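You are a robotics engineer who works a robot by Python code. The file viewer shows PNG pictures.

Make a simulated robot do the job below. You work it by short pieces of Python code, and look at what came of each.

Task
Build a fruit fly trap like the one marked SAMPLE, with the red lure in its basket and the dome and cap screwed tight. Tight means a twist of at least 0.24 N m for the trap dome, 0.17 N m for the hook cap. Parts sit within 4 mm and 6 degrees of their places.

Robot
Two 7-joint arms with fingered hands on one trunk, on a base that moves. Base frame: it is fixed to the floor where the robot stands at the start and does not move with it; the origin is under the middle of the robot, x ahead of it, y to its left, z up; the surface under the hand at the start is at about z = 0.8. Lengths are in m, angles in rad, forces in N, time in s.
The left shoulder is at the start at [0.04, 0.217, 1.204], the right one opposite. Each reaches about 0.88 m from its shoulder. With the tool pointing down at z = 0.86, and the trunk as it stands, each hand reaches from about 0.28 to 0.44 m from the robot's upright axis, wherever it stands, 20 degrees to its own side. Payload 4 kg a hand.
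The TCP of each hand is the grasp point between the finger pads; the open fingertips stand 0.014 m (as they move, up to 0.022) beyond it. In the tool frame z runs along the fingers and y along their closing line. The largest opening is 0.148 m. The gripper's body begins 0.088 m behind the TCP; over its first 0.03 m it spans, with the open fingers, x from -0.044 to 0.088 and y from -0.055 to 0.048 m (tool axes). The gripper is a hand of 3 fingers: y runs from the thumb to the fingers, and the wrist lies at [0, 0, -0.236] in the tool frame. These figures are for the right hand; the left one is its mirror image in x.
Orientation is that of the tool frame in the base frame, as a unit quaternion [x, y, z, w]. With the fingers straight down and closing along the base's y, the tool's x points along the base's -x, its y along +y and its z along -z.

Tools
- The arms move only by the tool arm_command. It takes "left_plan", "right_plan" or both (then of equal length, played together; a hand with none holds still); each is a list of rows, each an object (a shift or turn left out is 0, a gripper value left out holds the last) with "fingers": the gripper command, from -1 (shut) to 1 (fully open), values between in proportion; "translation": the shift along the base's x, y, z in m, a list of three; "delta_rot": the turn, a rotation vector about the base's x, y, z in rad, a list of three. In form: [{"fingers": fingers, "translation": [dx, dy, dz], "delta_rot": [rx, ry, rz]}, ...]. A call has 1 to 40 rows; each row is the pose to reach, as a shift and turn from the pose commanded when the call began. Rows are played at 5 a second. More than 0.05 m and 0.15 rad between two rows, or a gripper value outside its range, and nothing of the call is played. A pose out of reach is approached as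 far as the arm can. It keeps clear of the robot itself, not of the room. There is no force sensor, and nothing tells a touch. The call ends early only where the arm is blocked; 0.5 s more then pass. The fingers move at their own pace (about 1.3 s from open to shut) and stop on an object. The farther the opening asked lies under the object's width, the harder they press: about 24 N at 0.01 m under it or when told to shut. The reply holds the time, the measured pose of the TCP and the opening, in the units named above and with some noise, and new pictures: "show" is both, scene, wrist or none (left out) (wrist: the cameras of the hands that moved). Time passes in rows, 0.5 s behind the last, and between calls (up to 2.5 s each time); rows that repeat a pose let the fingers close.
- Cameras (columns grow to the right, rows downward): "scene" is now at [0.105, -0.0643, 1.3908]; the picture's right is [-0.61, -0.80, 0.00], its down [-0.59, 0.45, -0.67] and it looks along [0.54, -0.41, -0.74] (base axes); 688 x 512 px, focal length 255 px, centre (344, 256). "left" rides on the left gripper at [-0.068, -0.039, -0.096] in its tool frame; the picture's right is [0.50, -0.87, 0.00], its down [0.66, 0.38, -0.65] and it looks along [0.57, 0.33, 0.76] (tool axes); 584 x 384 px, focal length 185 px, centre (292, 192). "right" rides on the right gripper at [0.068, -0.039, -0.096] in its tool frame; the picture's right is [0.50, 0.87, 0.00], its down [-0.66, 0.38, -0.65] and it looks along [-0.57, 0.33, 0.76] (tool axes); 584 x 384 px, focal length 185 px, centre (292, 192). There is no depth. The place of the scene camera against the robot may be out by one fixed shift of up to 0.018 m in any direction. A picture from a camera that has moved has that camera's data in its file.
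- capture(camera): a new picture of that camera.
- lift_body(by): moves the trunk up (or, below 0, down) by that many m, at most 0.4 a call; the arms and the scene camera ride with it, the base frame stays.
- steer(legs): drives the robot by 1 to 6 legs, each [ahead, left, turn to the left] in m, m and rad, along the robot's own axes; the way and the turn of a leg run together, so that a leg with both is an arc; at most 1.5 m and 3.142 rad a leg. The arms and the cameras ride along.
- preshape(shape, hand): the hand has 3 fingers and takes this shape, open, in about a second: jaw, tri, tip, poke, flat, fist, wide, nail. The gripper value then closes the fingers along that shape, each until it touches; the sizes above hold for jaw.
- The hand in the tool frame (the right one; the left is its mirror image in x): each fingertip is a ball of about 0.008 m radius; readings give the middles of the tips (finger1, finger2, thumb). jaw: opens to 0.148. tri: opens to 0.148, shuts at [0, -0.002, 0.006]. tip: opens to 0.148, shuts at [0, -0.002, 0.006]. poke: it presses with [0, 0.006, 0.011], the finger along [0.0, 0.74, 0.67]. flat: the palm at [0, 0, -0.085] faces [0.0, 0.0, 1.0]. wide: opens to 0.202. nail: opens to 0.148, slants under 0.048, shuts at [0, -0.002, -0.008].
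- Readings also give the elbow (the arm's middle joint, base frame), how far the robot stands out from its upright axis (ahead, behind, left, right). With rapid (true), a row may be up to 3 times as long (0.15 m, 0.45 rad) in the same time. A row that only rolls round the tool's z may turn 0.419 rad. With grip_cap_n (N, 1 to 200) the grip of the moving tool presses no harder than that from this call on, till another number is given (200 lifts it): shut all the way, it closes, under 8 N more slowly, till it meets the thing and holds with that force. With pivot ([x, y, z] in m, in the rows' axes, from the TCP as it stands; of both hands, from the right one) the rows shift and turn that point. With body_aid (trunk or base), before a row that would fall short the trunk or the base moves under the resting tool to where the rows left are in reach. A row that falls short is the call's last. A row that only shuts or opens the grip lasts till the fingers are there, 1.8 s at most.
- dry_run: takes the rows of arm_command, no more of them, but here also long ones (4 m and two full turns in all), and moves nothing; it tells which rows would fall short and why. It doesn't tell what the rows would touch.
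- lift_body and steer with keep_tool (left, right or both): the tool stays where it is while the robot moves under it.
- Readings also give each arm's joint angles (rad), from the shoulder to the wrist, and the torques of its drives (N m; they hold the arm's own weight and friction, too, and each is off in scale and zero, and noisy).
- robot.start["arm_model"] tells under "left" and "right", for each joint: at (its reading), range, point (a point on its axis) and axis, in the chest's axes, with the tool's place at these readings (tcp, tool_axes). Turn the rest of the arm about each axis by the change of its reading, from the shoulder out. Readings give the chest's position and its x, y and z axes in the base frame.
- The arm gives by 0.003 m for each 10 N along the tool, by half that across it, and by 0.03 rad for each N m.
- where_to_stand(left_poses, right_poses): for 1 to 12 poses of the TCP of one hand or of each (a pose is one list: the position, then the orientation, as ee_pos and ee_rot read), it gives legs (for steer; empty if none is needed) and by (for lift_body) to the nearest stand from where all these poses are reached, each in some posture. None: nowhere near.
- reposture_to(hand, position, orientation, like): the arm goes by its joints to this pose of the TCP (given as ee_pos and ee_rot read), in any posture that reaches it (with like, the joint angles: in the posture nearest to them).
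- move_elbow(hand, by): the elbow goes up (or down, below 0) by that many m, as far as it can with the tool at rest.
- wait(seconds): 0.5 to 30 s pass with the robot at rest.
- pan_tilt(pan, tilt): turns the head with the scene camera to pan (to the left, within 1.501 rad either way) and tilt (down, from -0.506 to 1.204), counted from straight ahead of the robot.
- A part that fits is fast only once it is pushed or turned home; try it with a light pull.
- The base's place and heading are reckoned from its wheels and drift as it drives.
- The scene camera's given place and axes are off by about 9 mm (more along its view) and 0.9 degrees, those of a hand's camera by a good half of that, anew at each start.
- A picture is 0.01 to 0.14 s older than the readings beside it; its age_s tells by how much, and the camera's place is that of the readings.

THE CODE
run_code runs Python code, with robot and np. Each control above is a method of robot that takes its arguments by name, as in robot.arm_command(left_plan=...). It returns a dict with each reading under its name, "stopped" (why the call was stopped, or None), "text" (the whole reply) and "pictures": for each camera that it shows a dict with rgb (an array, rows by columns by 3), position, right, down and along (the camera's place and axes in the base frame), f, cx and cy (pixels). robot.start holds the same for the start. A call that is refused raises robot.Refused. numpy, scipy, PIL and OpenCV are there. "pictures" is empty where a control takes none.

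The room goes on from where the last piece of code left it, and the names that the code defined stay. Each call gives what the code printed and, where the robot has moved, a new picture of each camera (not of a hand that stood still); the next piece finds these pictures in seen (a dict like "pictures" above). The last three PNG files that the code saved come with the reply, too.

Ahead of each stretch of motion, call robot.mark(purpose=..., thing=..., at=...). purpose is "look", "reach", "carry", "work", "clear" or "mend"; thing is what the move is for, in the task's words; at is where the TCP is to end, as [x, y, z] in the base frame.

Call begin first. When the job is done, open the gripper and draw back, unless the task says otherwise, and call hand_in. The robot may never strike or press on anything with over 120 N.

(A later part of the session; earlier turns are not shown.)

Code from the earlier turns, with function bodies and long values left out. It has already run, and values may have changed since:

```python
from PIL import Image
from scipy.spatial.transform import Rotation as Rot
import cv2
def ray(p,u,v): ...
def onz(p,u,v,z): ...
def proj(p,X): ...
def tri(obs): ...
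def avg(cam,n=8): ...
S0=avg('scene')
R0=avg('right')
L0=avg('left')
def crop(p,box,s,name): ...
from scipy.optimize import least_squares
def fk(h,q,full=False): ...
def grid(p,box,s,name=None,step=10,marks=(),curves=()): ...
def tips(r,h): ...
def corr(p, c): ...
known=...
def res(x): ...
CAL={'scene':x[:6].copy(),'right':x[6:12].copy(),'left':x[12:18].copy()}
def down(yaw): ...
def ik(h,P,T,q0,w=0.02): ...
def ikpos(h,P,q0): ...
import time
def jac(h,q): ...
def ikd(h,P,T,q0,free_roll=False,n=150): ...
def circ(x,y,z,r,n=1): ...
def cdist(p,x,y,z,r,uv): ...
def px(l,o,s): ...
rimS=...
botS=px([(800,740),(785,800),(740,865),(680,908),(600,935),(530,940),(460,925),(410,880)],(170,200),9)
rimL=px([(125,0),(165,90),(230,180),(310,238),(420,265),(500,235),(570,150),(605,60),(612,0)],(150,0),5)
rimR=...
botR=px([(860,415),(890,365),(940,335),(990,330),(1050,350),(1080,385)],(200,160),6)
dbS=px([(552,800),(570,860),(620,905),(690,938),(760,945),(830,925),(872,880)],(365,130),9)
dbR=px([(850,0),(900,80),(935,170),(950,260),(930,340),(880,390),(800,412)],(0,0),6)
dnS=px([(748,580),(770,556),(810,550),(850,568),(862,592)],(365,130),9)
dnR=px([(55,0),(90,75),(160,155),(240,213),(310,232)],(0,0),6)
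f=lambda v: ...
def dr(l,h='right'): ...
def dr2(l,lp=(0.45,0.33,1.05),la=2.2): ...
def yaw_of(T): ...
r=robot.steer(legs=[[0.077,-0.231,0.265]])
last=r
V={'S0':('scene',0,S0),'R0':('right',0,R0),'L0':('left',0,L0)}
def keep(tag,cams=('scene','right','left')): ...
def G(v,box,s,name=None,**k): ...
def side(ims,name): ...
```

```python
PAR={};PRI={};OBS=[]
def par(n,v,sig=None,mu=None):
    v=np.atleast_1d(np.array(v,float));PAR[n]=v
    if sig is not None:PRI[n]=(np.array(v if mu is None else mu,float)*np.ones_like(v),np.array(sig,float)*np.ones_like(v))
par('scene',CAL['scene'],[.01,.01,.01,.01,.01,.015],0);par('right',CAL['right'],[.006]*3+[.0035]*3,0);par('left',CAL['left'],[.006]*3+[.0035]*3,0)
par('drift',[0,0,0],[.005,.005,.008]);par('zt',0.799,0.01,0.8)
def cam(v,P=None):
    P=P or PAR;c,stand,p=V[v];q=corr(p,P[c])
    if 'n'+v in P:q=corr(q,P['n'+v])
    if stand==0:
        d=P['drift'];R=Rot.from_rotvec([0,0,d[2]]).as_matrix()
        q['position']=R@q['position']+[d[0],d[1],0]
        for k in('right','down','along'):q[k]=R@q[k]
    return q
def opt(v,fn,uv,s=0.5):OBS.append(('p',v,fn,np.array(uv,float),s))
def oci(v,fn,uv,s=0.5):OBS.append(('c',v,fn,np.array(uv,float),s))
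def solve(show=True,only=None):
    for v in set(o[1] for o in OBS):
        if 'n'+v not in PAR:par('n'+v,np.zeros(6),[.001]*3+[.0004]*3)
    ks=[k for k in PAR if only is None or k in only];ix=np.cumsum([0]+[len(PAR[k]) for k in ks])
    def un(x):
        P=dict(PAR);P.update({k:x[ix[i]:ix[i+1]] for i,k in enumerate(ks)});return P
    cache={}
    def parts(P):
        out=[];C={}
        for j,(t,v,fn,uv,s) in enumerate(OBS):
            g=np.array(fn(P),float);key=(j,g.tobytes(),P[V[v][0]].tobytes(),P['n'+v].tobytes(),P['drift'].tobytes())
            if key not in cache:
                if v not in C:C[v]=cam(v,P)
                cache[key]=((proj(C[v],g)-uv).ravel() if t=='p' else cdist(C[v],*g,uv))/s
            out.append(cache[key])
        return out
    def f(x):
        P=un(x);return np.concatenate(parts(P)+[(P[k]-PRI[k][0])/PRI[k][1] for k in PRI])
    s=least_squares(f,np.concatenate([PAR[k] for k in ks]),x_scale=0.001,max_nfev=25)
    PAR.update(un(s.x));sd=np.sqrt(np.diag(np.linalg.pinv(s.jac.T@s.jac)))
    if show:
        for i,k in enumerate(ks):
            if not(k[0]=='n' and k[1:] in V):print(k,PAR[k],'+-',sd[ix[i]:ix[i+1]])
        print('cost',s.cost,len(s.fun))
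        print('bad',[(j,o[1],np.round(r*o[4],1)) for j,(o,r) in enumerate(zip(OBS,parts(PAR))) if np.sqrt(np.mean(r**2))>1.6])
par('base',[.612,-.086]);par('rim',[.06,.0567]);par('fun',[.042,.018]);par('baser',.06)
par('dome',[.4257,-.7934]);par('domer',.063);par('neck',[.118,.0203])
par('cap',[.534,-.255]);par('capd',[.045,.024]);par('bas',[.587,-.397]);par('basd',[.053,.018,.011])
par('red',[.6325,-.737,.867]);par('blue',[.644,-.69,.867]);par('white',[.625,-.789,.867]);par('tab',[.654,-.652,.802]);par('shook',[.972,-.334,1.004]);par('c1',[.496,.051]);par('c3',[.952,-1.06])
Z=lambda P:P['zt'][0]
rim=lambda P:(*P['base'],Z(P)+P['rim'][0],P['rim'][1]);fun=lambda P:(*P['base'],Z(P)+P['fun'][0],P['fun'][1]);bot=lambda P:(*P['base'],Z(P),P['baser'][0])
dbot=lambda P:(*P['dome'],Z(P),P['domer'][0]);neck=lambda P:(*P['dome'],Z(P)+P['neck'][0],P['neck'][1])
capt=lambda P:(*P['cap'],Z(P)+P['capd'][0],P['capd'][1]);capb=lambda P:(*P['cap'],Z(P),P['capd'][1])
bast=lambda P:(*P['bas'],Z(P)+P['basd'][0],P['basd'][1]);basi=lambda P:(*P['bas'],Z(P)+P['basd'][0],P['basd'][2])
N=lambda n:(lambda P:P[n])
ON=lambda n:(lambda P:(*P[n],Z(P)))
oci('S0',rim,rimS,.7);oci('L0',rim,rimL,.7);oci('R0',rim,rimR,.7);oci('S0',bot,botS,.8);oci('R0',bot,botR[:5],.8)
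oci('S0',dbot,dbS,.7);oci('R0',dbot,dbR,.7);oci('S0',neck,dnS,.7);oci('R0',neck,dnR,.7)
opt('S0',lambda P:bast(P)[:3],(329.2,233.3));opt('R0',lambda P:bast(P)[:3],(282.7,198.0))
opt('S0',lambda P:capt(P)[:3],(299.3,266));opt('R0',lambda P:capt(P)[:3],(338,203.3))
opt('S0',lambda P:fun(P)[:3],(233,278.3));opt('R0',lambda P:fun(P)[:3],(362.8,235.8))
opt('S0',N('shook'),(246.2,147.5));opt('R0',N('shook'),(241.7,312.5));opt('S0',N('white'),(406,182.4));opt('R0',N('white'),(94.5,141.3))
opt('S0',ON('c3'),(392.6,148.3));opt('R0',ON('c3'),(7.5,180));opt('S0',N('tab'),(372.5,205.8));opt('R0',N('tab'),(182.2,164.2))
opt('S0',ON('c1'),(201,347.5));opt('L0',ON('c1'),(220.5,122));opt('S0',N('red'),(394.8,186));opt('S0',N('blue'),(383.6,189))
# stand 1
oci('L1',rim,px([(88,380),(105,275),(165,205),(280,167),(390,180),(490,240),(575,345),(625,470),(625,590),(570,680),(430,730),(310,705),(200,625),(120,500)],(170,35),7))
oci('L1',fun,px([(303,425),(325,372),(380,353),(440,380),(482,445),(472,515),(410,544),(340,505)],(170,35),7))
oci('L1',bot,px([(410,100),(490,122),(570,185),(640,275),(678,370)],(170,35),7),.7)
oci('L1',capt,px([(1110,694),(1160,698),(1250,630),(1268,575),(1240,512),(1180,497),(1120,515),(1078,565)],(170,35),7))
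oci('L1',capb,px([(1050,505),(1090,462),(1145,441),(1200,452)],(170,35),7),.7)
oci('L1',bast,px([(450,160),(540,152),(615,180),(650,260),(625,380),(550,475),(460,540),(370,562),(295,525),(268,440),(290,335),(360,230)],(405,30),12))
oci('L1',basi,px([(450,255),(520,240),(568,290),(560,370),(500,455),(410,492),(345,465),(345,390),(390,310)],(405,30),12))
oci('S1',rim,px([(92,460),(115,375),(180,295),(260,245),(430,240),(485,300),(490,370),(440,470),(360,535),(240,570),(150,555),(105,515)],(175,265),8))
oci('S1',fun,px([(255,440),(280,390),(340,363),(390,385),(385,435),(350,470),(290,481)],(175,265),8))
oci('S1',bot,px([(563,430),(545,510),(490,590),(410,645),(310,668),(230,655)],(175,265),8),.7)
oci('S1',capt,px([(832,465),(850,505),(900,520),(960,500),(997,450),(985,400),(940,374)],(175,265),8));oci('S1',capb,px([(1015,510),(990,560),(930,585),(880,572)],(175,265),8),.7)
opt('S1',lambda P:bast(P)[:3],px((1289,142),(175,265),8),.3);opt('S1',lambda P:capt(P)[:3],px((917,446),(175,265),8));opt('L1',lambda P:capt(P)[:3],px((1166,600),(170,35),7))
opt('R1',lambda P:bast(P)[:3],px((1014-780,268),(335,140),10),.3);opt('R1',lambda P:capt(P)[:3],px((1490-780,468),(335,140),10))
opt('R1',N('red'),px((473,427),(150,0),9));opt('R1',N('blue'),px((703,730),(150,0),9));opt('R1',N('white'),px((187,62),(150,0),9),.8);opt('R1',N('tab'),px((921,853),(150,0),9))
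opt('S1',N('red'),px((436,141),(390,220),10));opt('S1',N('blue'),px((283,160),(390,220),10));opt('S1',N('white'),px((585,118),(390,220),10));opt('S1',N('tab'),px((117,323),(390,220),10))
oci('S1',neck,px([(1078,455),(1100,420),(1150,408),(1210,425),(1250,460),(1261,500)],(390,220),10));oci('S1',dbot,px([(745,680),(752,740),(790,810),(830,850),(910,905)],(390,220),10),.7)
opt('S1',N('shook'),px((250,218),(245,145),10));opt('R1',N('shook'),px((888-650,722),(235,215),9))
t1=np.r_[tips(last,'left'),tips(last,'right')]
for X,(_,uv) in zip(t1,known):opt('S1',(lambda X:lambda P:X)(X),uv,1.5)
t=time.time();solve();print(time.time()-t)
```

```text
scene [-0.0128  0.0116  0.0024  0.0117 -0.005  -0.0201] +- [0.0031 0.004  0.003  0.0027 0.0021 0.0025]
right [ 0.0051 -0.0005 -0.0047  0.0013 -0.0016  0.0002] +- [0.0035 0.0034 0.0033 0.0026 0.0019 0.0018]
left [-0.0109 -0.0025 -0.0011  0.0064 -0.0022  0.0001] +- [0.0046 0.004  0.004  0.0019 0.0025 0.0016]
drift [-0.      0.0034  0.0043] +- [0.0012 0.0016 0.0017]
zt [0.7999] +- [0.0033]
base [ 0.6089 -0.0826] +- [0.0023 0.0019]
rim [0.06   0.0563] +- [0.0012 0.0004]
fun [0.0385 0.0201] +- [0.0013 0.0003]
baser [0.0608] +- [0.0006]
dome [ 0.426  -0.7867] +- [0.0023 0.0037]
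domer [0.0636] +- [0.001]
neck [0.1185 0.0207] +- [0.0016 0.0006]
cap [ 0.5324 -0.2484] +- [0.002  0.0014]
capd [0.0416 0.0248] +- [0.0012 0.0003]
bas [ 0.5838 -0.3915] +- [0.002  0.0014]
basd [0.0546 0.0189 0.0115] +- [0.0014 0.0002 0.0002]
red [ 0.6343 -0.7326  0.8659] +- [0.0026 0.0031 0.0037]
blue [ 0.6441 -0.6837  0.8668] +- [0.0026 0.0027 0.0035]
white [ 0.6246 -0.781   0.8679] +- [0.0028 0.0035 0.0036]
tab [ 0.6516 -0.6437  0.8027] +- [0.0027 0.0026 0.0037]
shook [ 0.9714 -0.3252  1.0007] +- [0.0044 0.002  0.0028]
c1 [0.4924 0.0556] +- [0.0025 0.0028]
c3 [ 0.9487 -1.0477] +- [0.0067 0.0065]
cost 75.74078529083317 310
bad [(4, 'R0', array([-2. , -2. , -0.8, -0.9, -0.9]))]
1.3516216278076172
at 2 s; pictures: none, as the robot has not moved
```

```python
def ori(yaw,tilt=(0,0)): return Rot.from_rotvec([tilt[0],tilt[1],0])*Rot.from_matrix(down(yaw))
# pose vector: x,y,z,yaw,tiltx,tilty,fingers
def meas(r,h,yaw_near):
    R=Rot.from_quat(r[h+'_ee_rot']);z=R.apply([0,0,1.]);ax=np.cross([0,0,-1.],z);n=np.linalg.norm(ax);tv=ax/max(n,1e-12)*np.arctan2(n,-z[2])
    y=yaw_of((Rot.from_rotvec(-tv)*R).as_matrix());y+=2*np.pi*np.round((yaw_near-y)/(2*np.pi))
    return np.r_[r[h+'_ee_pos'],y,tv[:2]]
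CMD={h:np.r_[meas(last,h,0),1.0] for h in('left','right')}
for h in CMD:CMD[h][4:6]=0
print(CMD,meas(last,'right',0),meas(last,'left',0))
def rows(h,poses):
    c=CMD[h];R0_=ori(c[3],c[4:6]);out=[];prev=np.zeros(3)
    for p in poses:
        rv=(ori(p[3],p[4:6])*R0_.inv()).as_rotvec();a=np.linalg.norm(rv)
        if a>1e-9: rv=min([rv/a*(a+2*np.pi*k) for k in(-1,0,1)],key=lambda w:np.linalg.norm(w-prev))
        prev=rv;out.append(dict(translation=[float(v) for v in p[:3]-c[:3]],delta_rot=[float(v) for v in rv],fingers=float(np.clip(p[6],-1,1))))
    return out
def ease(n,a=0.25):
    t=(np.arange(n)+.5)/n;w=np.minimum(1,np.minimum(t,1-t)/a+0.25);return np.cumsum(w)/w.sum()
def line(a,b,n,a_=0.25): a=np.array(a,float);b=np.array(b,float);return [a+(b-a)*s for s in ease(n,a_)]
def bez(ctrl,n,a_=0.2):
    # smooth path: position by Bezier (even arc length), the rest linear
    ctrl=np.array(ctrl,float);u=np.linspace(0,1,200);P=np.array([_dc(ctrl[:,:3],t) for t in u]);L=np.r_[0,np.cumsum(np.linalg.norm(np.diff(P,axis=0),axis=1))];L/=L[-1]
    return [np.r_[[np.interp(s,L,P[:,k]) for k in range(3)],ctrl[0,3:]+(ctrl[-1,3:]-ctrl[0,3:])*s] for s in ease(n,a_)]
def _dc(P,t):
    while len(P)>1:P=P[:-1]*(1-t)+P[1:]*t
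    return P[0]
def steps(h,poses):
    P=[CMD[h]]+list(poses)
    return max(np.linalg.norm(a[:3]-b[:3]) for a,b in zip(P,P[1:])),max((ori(a[3],a[4:6])*ori(b[3],b[4:6]).inv()).magnitude() for a,b in zip(P,P[1:]))
def dry(**pl):
    print({h:np.round(steps(h,p),3) for h,p in pl.items()})
    print(robot.dry_run(**{h+'_plan':rows(h,p) for h,p in pl.items()})['text'])
LOG=[]
def go(right=None,left=None,quiet=False,**kw):
    global last
    pl={h:p for h,p in(('right',right),('left',left)) if p is not None}
    r=robot.arm_command(**{h+'_plan':rows(h,p) for h,p in pl.items()},**kw);last=r
    for h,p in pl.items():CMD[h]=np.array(p[-1],float)
    LOG.append((dict((h,CMD[h].copy()) for h in CMD),{k:v for k,v in r.items() if k!='pictures'}))
    if r['stopped']:print('STOPPED',r['stopped'],r['text'])
    if not quiet:
        for h in pl:
            m=meas(r,h,CMD[h][3]);print(h,'t',r['time'],'pose',m,'err',m-CMD[h][:6],'w',r[h+'_gripper_width'],'\n q',r[h+'_joint angles'],'\n tq',r[h+'_joint torques'],'\n tips',r[h+'_fingertips'],'elbow',r[h+'_elbow'])
    return r
def fv(w): return w/0.148*2-1
az=np.radians(-66);fw=np.array([np.cos(az),np.sin(az),0]);tv=np.cross([0,0,-1.],fw)*np.radians(25)
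camL=np.r_[PAR['base'],0]-fw*0.34+[0,0,1.0];RL=ori(2.51,tv[:2]);PL=camL-RL.apply([-.068,-.039,-.096]);print(PL,RL.apply([.57,.33,.76]),PL+RL.apply(last['left_fingertips']))
Lp=bez([CMD['left'],np.r_[0.57,0.05,1.08,0,0,0,0],np.r_[PL,2.51,tv[:2],1]],20)
Rp=bez([CMD['right'],np.r_[0.44,-0.77,1.09,0,0,0,0],np.r_[PAR['dome'],0.985,2.55,0,0,fv(0.085)]],20)
dry(right=Rp,left=Lp)
ext=[np.r_[PAR['dome'],0.914,2.55,0,0,0],np.r_[PAR['dome'],1.04,2.8,0,0,0],np.r_[0.53,-0.45,1.06,3.9,0,0,0],np.r_[PAR['base'],1.02,5.1,0,0,0],np.r_[PAR['base'],0.96,5.1,0,0,0],np.r_[PAR['base'],0.96,2.5,0,0,0],np.r_[PAR['base'],0.96,0,0,0,0]]
dry(right=Rp+ext,left=Lp+[Lp[-1]]*len(ext))
```

```text
{'left': array([ 0.5913, -0.1799,  1.0618,  0.2708,  0.    ,  0.    ,  1.    ]), 'right': array([ 0.5881, -0.5982,  1.1039,  0.2688,  0.    ,  0.    ,  1.    ])} [ 0.5881 -0.5982  1.1039  0.2688  0.0034  0.0045] [ 0.5913 -0.1799  1.0618  0.2708  0.0037  0.0025]
[0.5159 0.1261 0.9461] [ 0.3707 -0.8399 -0.4104] [[0.4374 0.1289 0.9231]
 [0.5467 0.0562 0.9753]
 [0.5671 0.1863 0.9235]]
{'right': array([0.017, 0.129]), 'left': array([0.02 , 0.129])}
every row is in reach
left fingertips at the last pose, as now bent (base frame): [[0.434, 0.13, 0.925], [0.544, 0.057, 0.977], [0.564, 0.188, 0.925]]
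right fingertips at the last pose, as now bent (base frame): [[0.46, -0.859, 0.982], [0.342, -0.78, 0.982], [0.47, -0.718, 0.981]]
{'right': array([0.378, 2.6  ]), 'left': array([0.02 , 0.129])}
every row is in reach
left fingertips at the last pose, as now bent (base frame): [[0.434, 0.13, 0.925], [0.544, 0.057, 0.977], [0.564, 0.188, 0.925]]
right fingertips at the last pose, as now bent (base frame): [[0.536, -0.041, 0.957], [0.678, -0.041, 0.957], [0.607, -0.164, 0.956]]
at 2 s; pictures: scene
```

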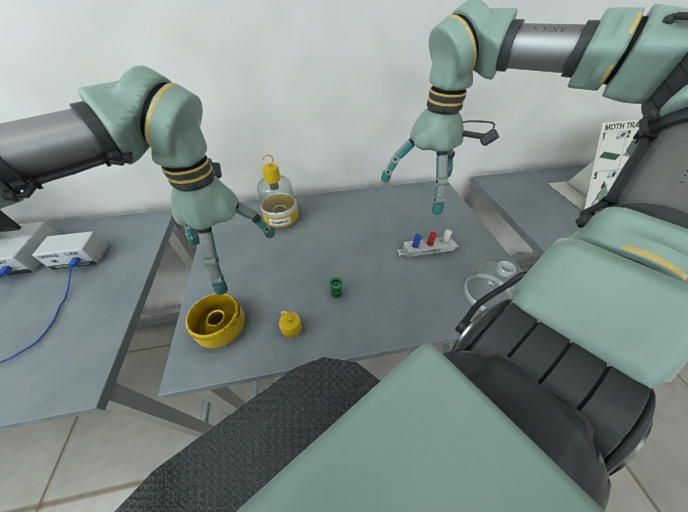

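```python
robot.mark(purpose="reach",thing="trap dome",at=[0.426,-0.787,0.914])
r=go(right=Rp,left=Lp)
keep(2)
print(r['chest position'],r['chest axes'],r['robot x, y, heading'])
```

```text
right t 7.6 pose [ 0.4217 -0.7856  0.988   2.555   0.      0.    ] err [-0.0043  0.0011  0.003   0.005   0.      0.    ] w 0.085 
 q [0.836, 2.164, -1.267, 1.878, -1.662, 1.356, -1.381] 
 tq [-1.45, 16.12, 5.08, 1.2, 0.04, -0.14, -0.16] 
 tips [[0.0434, 0.0254, 0.0066], [-0.0436, 0.0248, 0.0058], [-0.0005, -0.0499, 0.0061]] elbow [0.1642, -0.7514, 1.33]
left t 7.6 pose [ 0.5127  0.1274  0.9475  2.5059 -0.4004 -0.1782] err [-0.0032  0.0013  0.0014 -0.0041 -0.0018 -0.0007] w 0.1479 
 q [1.203, 0.974, -1.182, 1.855, -1.972, 1.593, 1.011] 
 tq [16.72, 4.03, 5.6, 0.22, 0.06, -0.15, 0.29] 
 tips [[-0.0707, 0.0408, 0.0063], [0.0706, 0.0408, 0.0058], [0.0002, -0.082, 0.006]] elbow [0.2208, 0.3418, 1.1327]
[0.1084, -0.2138, 1.2022] [[0.9638, 0.2667, -0.0023], [-0.2667, 0.9638, 0.0008], [0.0024, -0.0001, 1.0]] [0.106, -0.2123, 0.272]
at 8 s; pictures: scene, right, left
```

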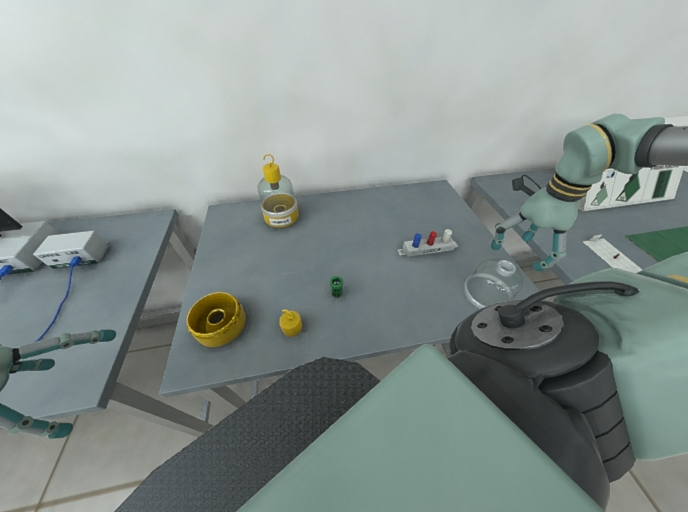

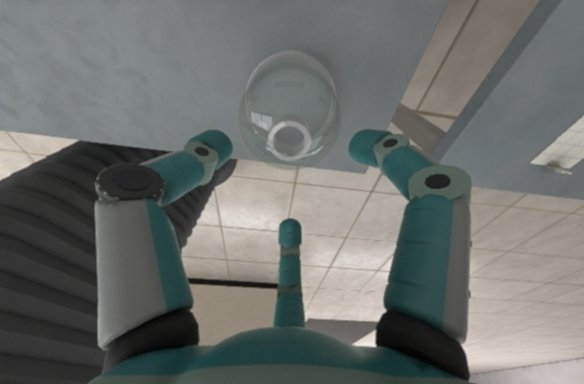

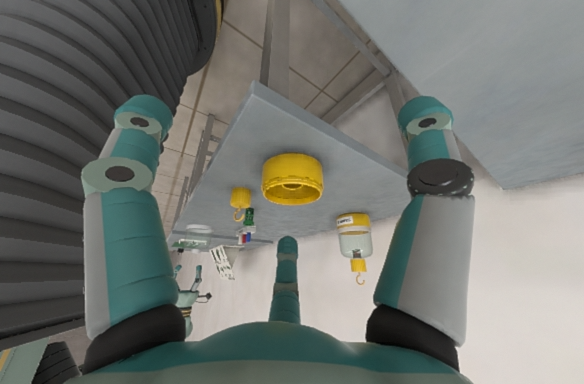

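```python
def ov(v,*cs,n=6): return [proj(cam(v),circ(*(c(PAR) if callable(c) else c),n)) for c in cs]
G('R2',(225,40,355,180),8,'a.png',curves=ov('R2',dbot,neck))
G('L2',(220,140,380,295),7,'b.png',curves=ov('L2',rim,bot,capt,bast))
G('S2',(455,215,575,315),10,'c.png',curves=ov('S2',dbot,neck),marks=proj(cam('S2'),tips(last,'right')))
```

```text
at 8 s; pictures: a.png, b.png, c.png
```

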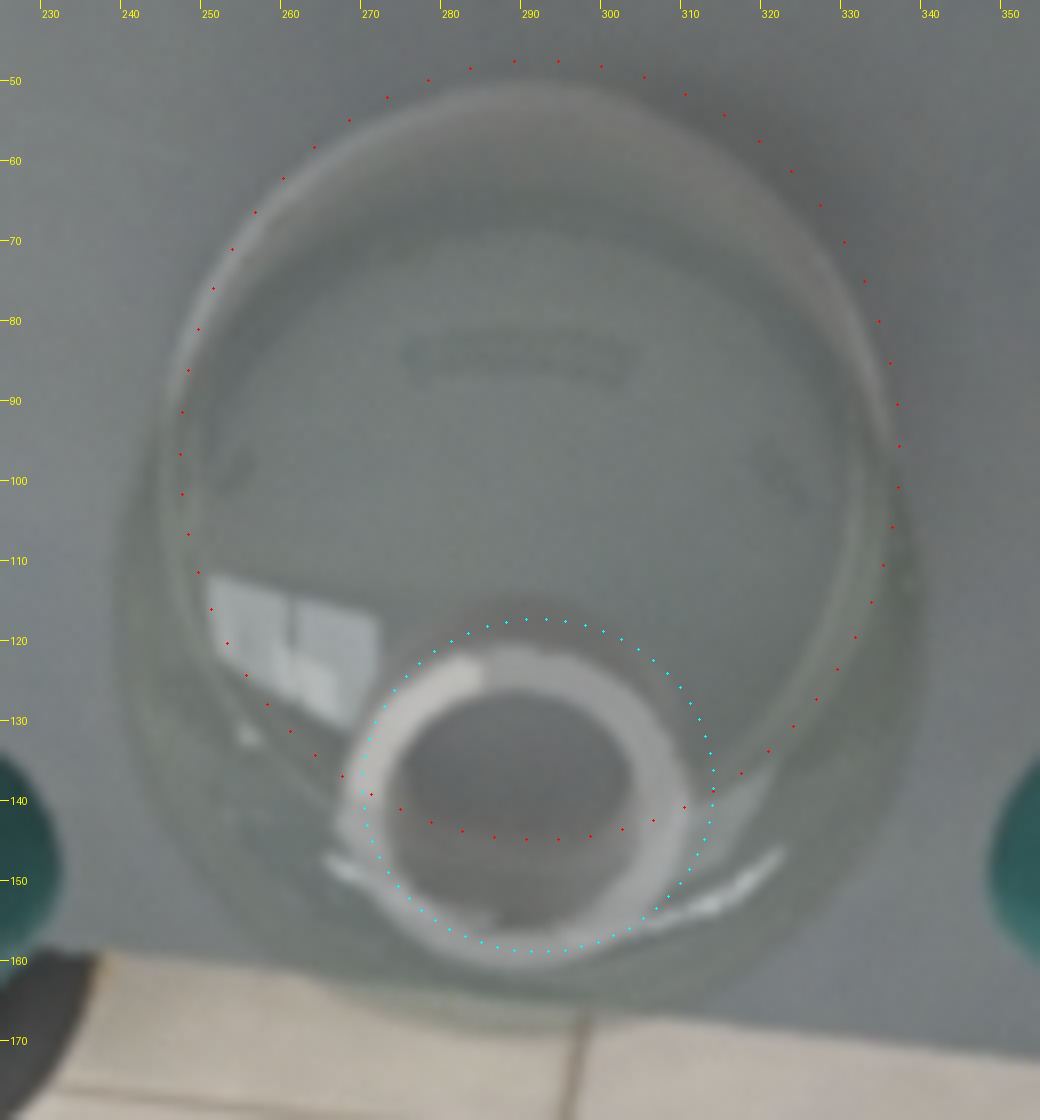

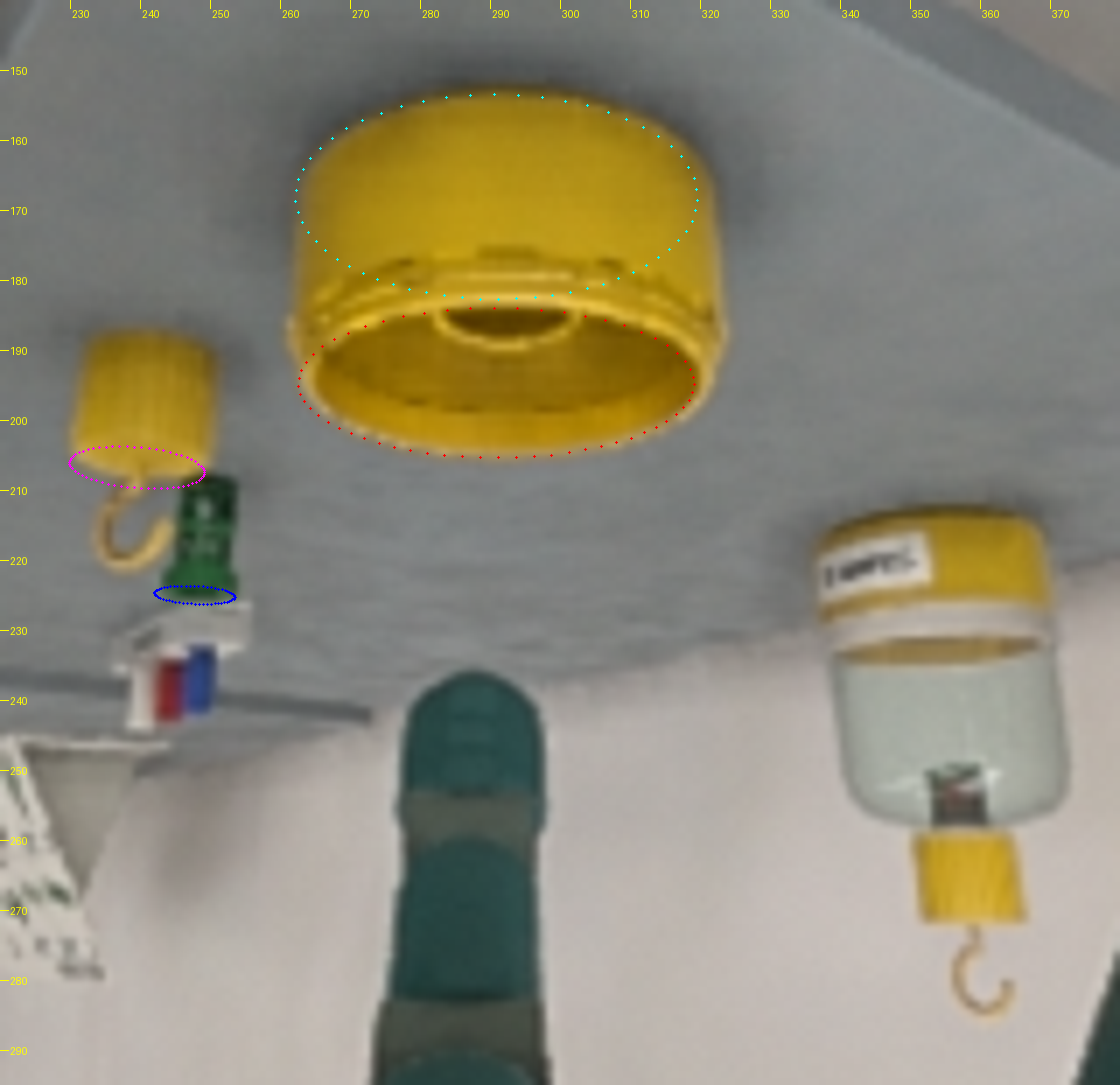

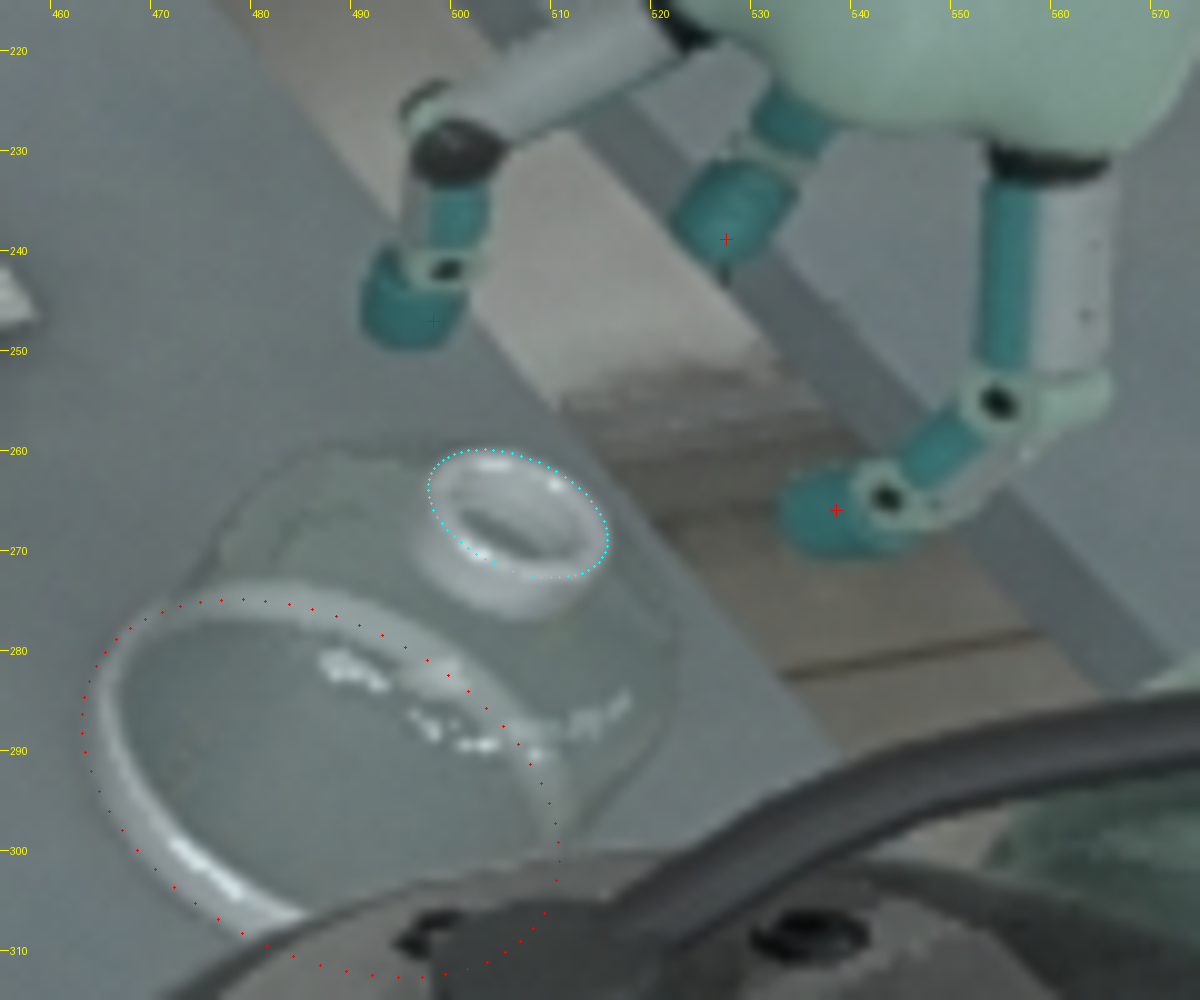

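```python
par('neckin',0.015)
necki=lambda P:(*P['dome'],Z(P)+P['neck'][0],P['neckin'][0])
oci('R2',neck,px([(345,800),(375,715),(440,664),(520,646),(600,665),(665,725),(692,805),(665,890),(590,950),(515,968),(440,948),(375,895)],(225,40),8),.6)
oci('R2',dbot,px([(165,385),(200,285),(270,190),(370,118),(450,89),(530,79),(620,93),(720,145),(810,230),(870,340)],(225,40),8),.7)
oci('L2',rim,px([(305,385),(340,338),(420,308),(500,301),(590,310),(670,340),(705,385),(660,425),(580,450),(500,456),(410,446),(340,420)],(220,140),7),.6)
oci('L2',bot,px([(305,175),(350,125),(420,98),(500,89),(590,98),(660,128),(705,175)],(220,140),7),.7)
opt('L2',lambda P:capt(P)[:3],px((140,466),(220,140),7),.7);opt('L2',lambda P:bast(P)[:3],px((200,594),(220,140),7),.8)
opt('L2',N('shook'),px((973,920),(220,140),7),.6);opt('L2',N('red'),px((168,721),(220,140),7),.6);opt('L2',N('blue'),px((200,712),(220,140),7),.6);opt('L2',N('white'),px((141,730),(220,140),7),.6)
oci('S2',neck,px([(428,490),(450,458),(495,449),(555,468),(598,505),(607,545),(580,574),(520,573)],(455,215),10));oci('S2',dbot,px([(88,720),(105,790),(160,865),(240,930)],(455,215),10),.7)
solve()
G('R2',(225,40,355,180),8,'a.png',curves=ov('R2',dbot,neck))
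G('L2',(220,60,380,295),5,'b.png',curves=ov('L2',rim,bot,capt,bast),marks=[proj(cam('L2'),(*PAR['c1'],Z(PAR)))])
```

```text
code13:37: RuntimeWarning: invalid value encountered in sqrt
  PAR.update(un(s.x));sd=np.sqrt(np.diag(np.linalg.pinv(s.jac.T@s.jac)))
scene [-0.0135  0.0118  0.0051  0.0109 -0.0044 -0.0217] +- [0.0026 0.0029 0.0015 0.0023 0.0018 0.0014]
right [ 0.0041 -0.0006 -0.0016  0.0027 -0.0023 -0.0002] +- [0.0023 0.0025 0.0021 0.0012 0.0012 0.0012]
left [-0.0099 -0.0034  0.0009  0.005  -0.0009  0.0003] +- [0.0024 0.0027 0.0027 0.0012 0.0014 0.0012]
drift [-0.0003  0.0035  0.0045] +- [0.0008 0.0011 0.0016]
zt [0.8003] +- [0.0014]
base [ 0.6087 -0.081 ] +- [0.0006 0.0006]
rim [0.0599 0.0564] +- [0.0008 0.0002]
fun [0.0384 0.0201] +- [0.001  0.0002]
baser [0.0609] +- [0.0004]
dome [ 0.4239 -0.7856] +- [0.0007 0.0009]
domer [0.0643] +- [0.0006]
neck [0.1175 0.0206] +- [0.001  0.0002]
cap [ 0.5317 -0.2469] +- [0.0006 0.0006]
capd [0.0413 0.0249] +- [0.001  0.0002]
bas [ 0.5828 -0.3904] +- [0.0007 0.0007]
basd [0.0543 0.019  0.0115] +- [0.001  0.0002 0.0002]
red [ 0.6321 -0.7315  0.8662] +- [0.0013 0.001  0.0024]
blue [ 0.6424 -0.6829  0.8663] +- [0.0013 0.0009 0.0023]
white [ 0.6222 -0.7799  0.8678] +- [0.0015 0.0013 0.0024]
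tab [ 0.65   -0.6428  0.8023] +- [0.0015 0.0009 0.0025]
shook [ 0.9721 -0.3249  1.0003] +- [0.002  0.0011 0.0019]
c1 [0.4924 0.0574] +- [0.0012 0.0011]
c3 [ 0.944  -1.0455] +- [0.0036 0.0033]
neckin [-47.8352] +- [nan]
cost 82.62628686602615 393
bad [(4, 'R0', array([-2. , -2. , -0.8, -0.9, -0.9]))]
at 8 s; pictures: a.png, b.png
```

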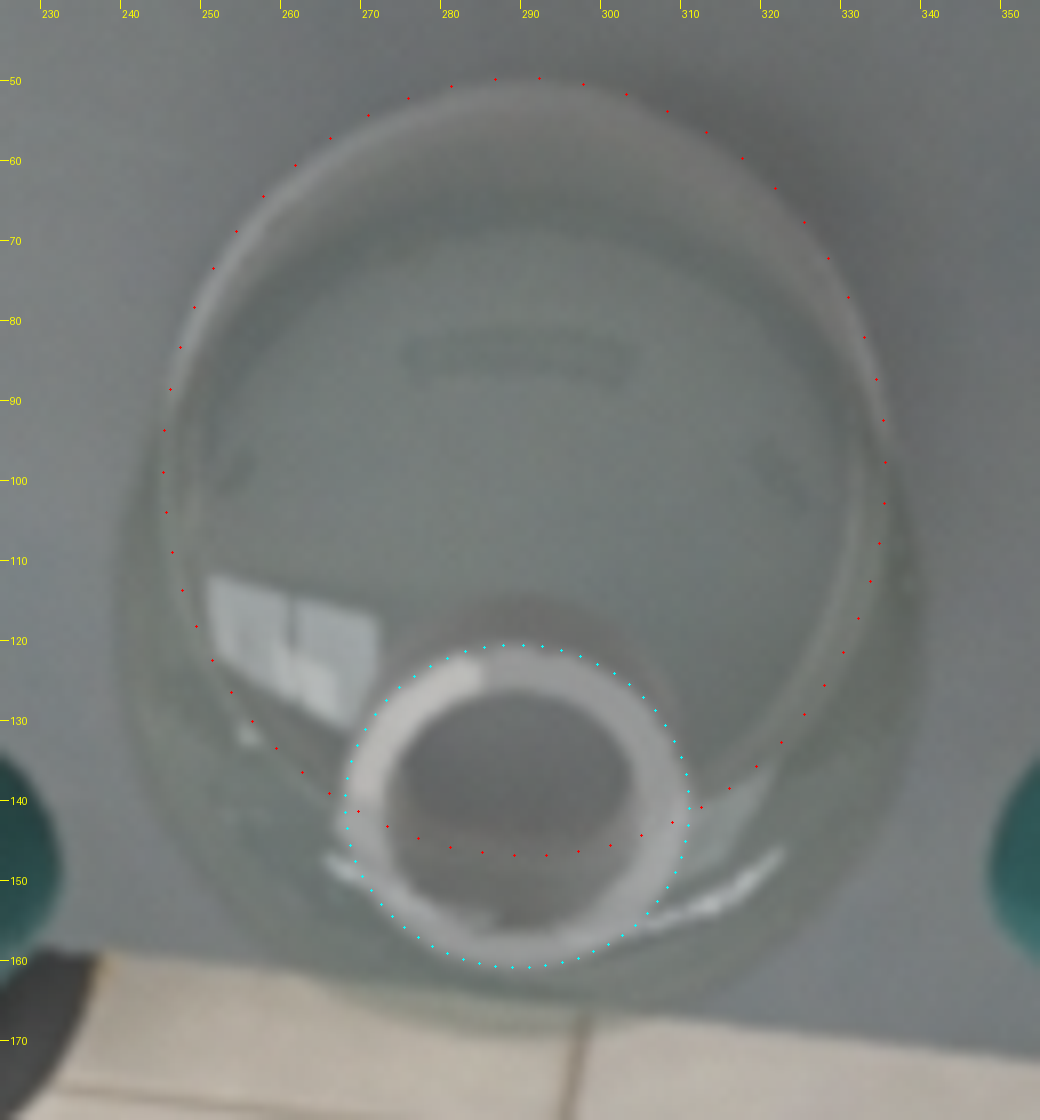

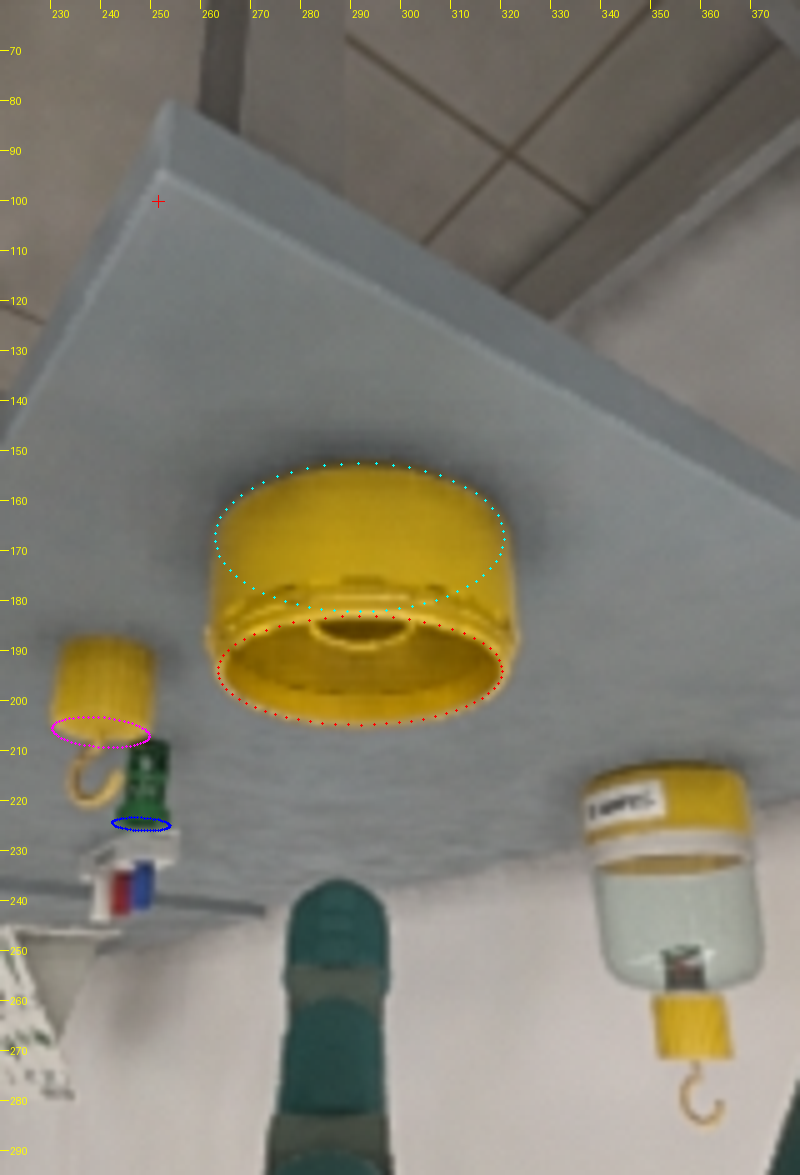

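```python
del PAR['neckin']
X=(*PAR['c1'],Z(PAR));ims=[]
for v in('S0','L0','S1','L1','L2','S2'):
    u=proj(cam(v),X);b=(int(u[0])-15,int(u[1])-15,int(u[0])+15,int(u[1])+15);print(v,u,b);ims.append(G(v,b,9,marks=[u],step=5))
side(ims,'a.png')
```

```text
S0 [201.0543 347.0308] (186, 332, 216, 362)
L0 [220.4039 122.4043] (205, 107, 235, 137)
S1 [158.1241 394.5181] (143, 379, 173, 409)
L1 [200.5045 164.6073] (185, 149, 215, 179)
L2 [251.6632 100.3245] (236, 85, 266, 115)
S2 [158.8902 392.8882] (143, 377, 173, 407)
at 8 s; pictures: a.png
```

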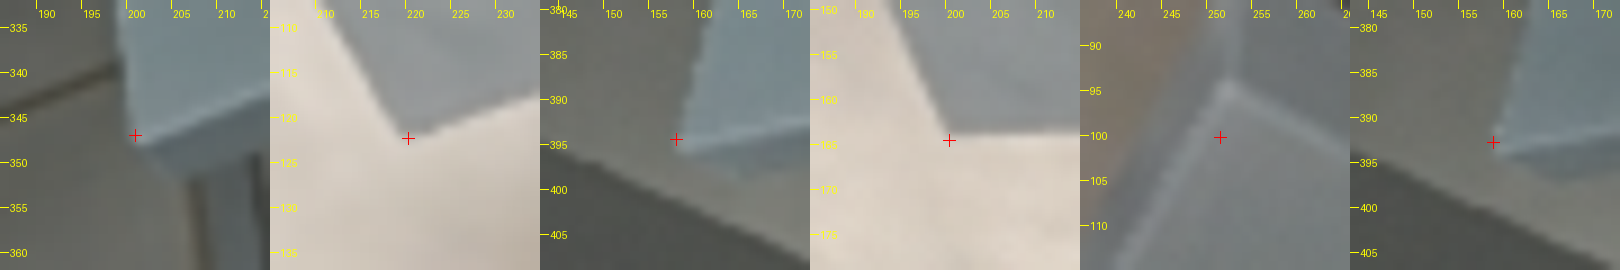

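```python
opt('S1',ON('c1'),(158,396.2));opt('L1',ON('c1'),(200.2,163.9));opt('L2',ON('c1'),(251.8,94.6));opt('S2',ON('c1'),(158.7,394.5))
SAVE=dict(PAR);solve()
# straightness of long edges
def edge_pts(v,a,b,n=25,w=4):
    g=cv2.GaussianBlur(V[v][2]['rgb'].astype(np.float32),(0,0),0.6);a=np.array(a,float);b=np.array(b,float);d=(b-a)/np.linalg.norm(b-a);nn=np.array([-d[1],d[0]]);out=[]
    s=np.arange(-w,w+.01,.1)
    for t in np.linspace(0,1,n):
        c=a+(b-a)*t;pr=0
        for k in(-2,-1,0,1,2):
            q=c+d*k+s[:,None]*nn-.5;pr=pr+cv2.remap(g,q[None,:,0].astype(np.float32),q[None,:,1].astype(np.float32),cv2.INTER_CUBIC)[0]
        gr=np.linalg.norm(np.gradient(pr,axis=0),axis=1);out.append(s[np.argmax(np.convolve(gr,np.ones(7),'same'))])
    return np.round(out,1)
print(edge_pts('L1',(205,164),(575,150)))
print(edge_pts('R0',(208,10),(400,203)))
print(edge_pts('S0',(215,347),(490,233)))
```

```text
scene [-0.0147  0.011   0.0066  0.0108 -0.0046 -0.0228] +- [0.0024 0.0028 0.0014 0.0022 0.0017 0.0014]
right [ 0.0033  0.0004 -0.0005  0.0028 -0.0027 -0.0001] +- [0.0023 0.0024 0.002  0.0012 0.0012 0.0012]
left [-0.0082 -0.0043 -0.0031  0.0049 -0.      0.0011] +- [0.0023 0.0026 0.0026 0.0011 0.0014 0.0012]
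drift [-0.0011  0.0033  0.0048] +- [0.0008 0.0011 0.0014]
zt [0.7984] +- [0.0014]
base [ 0.6079 -0.08  ] +- [0.0006 0.0006]
rim [0.0625 0.0563] +- [0.0006 0.0002]
fun [0.0411 0.0201] +- [0.0009 0.0002]
baser [0.0599] +- [0.0004]
dome [ 0.4234 -0.7859] +- [0.0006 0.0008]
domer [0.0646] +- [0.0006]
neck [0.1177 0.0207] +- [0.001  0.0002]
cap [ 0.5313 -0.2458] +- [0.0006 0.0006]
capd [0.043  0.0248] +- [0.0009 0.0002]
bas [ 0.5826 -0.3894] +- [0.0007 0.0007]
basd [0.0553 0.019  0.0115] +- [0.001  0.0002 0.0002]
red [ 0.6319 -0.7313  0.865 ] +- [0.0013 0.001  0.0024]
blue [ 0.6422 -0.6826  0.8652] +- [0.0013 0.0009 0.0023]
white [ 0.622  -0.7798  0.8665] +- [0.0015 0.0013 0.0023]
tab [ 0.6498 -0.6423  0.801 ] +- [0.0015 0.0009 0.0025]
shook [ 0.9725 -0.3243  0.9997] +- [0.002  0.0011 0.0018]
c1 [0.4908 0.061 ] +- [0.0008 0.0007]
c3 [ 0.9442 -1.0456] +- [0.0036 0.0032]
cost 100.28227650345104 401
bad [(4, 'R0', array([-1.6, -2.2, -1.1, -1.1, -0.8])), (76, 'L2', array([-0.1,  1.3]))]
[-0.1  0.  -0.1 -0.1 -0.1  0.2  0.1  0.3  0.1  0.6  0.  -0.3 -0.4 -0.2
  3.7  3.5  3.7 -0.5 -0.7 -0.6 -0.7 -0.6 -0.7 -0.9 -0.8]
[ 1.1  1.1  1.1  3.3  3.3  1.1  0.7  0.6  0.4  0.7  2.5  0.2  3.7  2.2
  2.1  1.6  1.5  1.6 -2.   0.  -3.4 -2.9 -0.3 -3.7 -1.3]
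[-3.7 -3.7 -3.7 -3.5 -3.4 -3.3 -3.3 -3.3 -3.  -3.  -3.  -2.8 -2.7 -2.7
 -2.6 -2.5 -2.3 -2.1 -2.2 -2.1 -1.9  1.9  1.8 -1.8  2.7]
at 8 s; pictures: none, as the robot has not moved
```

```python
for h in CMD: CMD[h][:3]=last[h+'_ee_pos']
D=PAR['dome']
tgt=np.r_[D,0.868,3.3,0,0,1]
P=line(CMD['right'],tgt,9)
for i,p in enumerate(P):
    p[6]=1.0;p[:2]=CMD['right'][:2]+(D-CMD['right'][:2])*min(1,(i+1)/4)
robot.mark(purpose="reach",thing="trap dome",at=list(tgt[:3]))
print(steps('right',P))
r=go(right=P)
g=tgt.copy();g[6]=fv(0.10)
r=go(right=[g])
keep(3)
```

```text
(np.float64(0.015434416746240494), 0.0964285714285716)
right t 9.9 pose [ 0.4262 -0.7852  0.8679  3.3037  0.0018  0.0022] err [ 0.0028  0.0007 -0.0001  0.0037  0.0018  0.0022] w 0.1478 
 q [0.862, 1.988, -1.573, 1.831, -1.707, 1.014, -1.943] 
 tq [-1.0, 16.84, 4.52, 1.22, 0.04, -0.43, -0.27] 
 tips [[0.0713, 0.0409, 0.0059], [-0.0706, 0.0406, 0.0064], [-0.0002, -0.0814, 0.007]] elbow [0.2077, -0.7689, 1.2819]
right t 11.5 pose [ 0.4243 -0.7848  0.8686  3.2997  0.004   0.0003] err [ 0.0009  0.0011  0.0006 -0.0003  0.004   0.0003] w 0.1084 
 q [0.864, 1.99, -1.573, 1.827, -1.7, 1.016, -1.948] 
 tq [-0.9, 15.31, 4.39, 1.16, -0.23, -0.3, -0.15] 
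 tips [[0.0521, 0.0294, 0.0058], [-0.054, 0.0302, 0.0057], [0.0001, -0.0636, 0.0073]] elbow [0.2046, -0.7671, 1.2809]
at 12 s; pictures: scene, right
```

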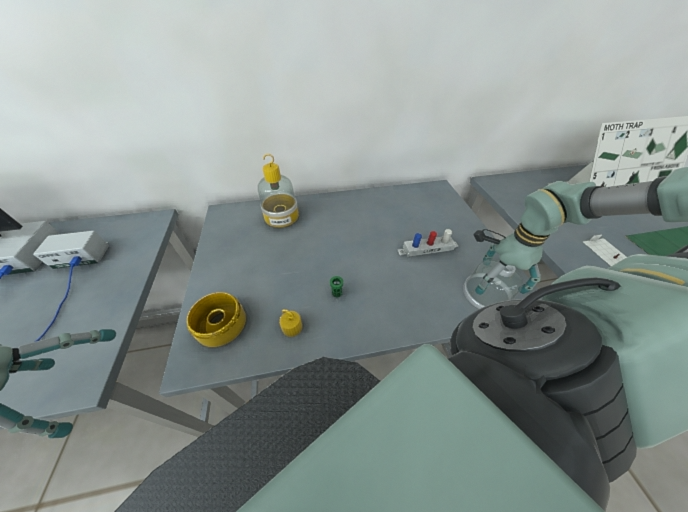

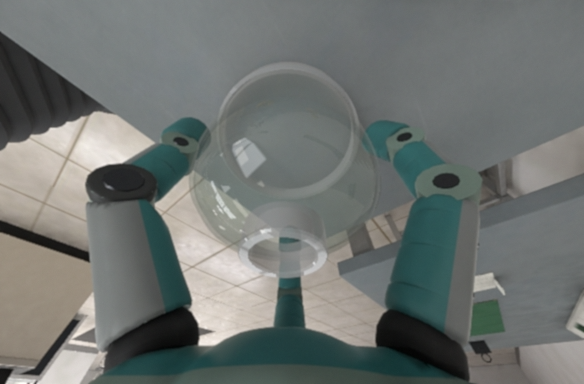

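```python
def ccentre(t):
    t=np.array(t)[:,:2];A=np.c_[2*t,np.ones(3)];s=np.linalg.solve(A,(t**2).sum(1));return s[:2],np.sqrt(s[2]+s[:2]@s[:2])
print(ccentre(last['right_fingertips']),ccentre(tips(last,'right')))
def enh(v,lo=None,hi=None):
    p=dict(V[v][2]);g=p['rgb'].astype(float);p['rgb']=np.clip((g-lo)/(hi-lo)*255,0,255).astype(np.uint8);return p
grid(enh('R3',70,180),(185,50,390,290),5,'a.png',curves=ov('R3',dbot,neck))
G('S3',(455,225,555,315),10,'b.png',curves=ov('S3',dbot,neck))
```

```text
(array([-0.0012, -0.0018]), np.float64(0.061771573221938464)) (array([ 0.4228, -0.7831]), np.float64(0.061773427007178125))
at 12 s; pictures: a.png, b.png
```

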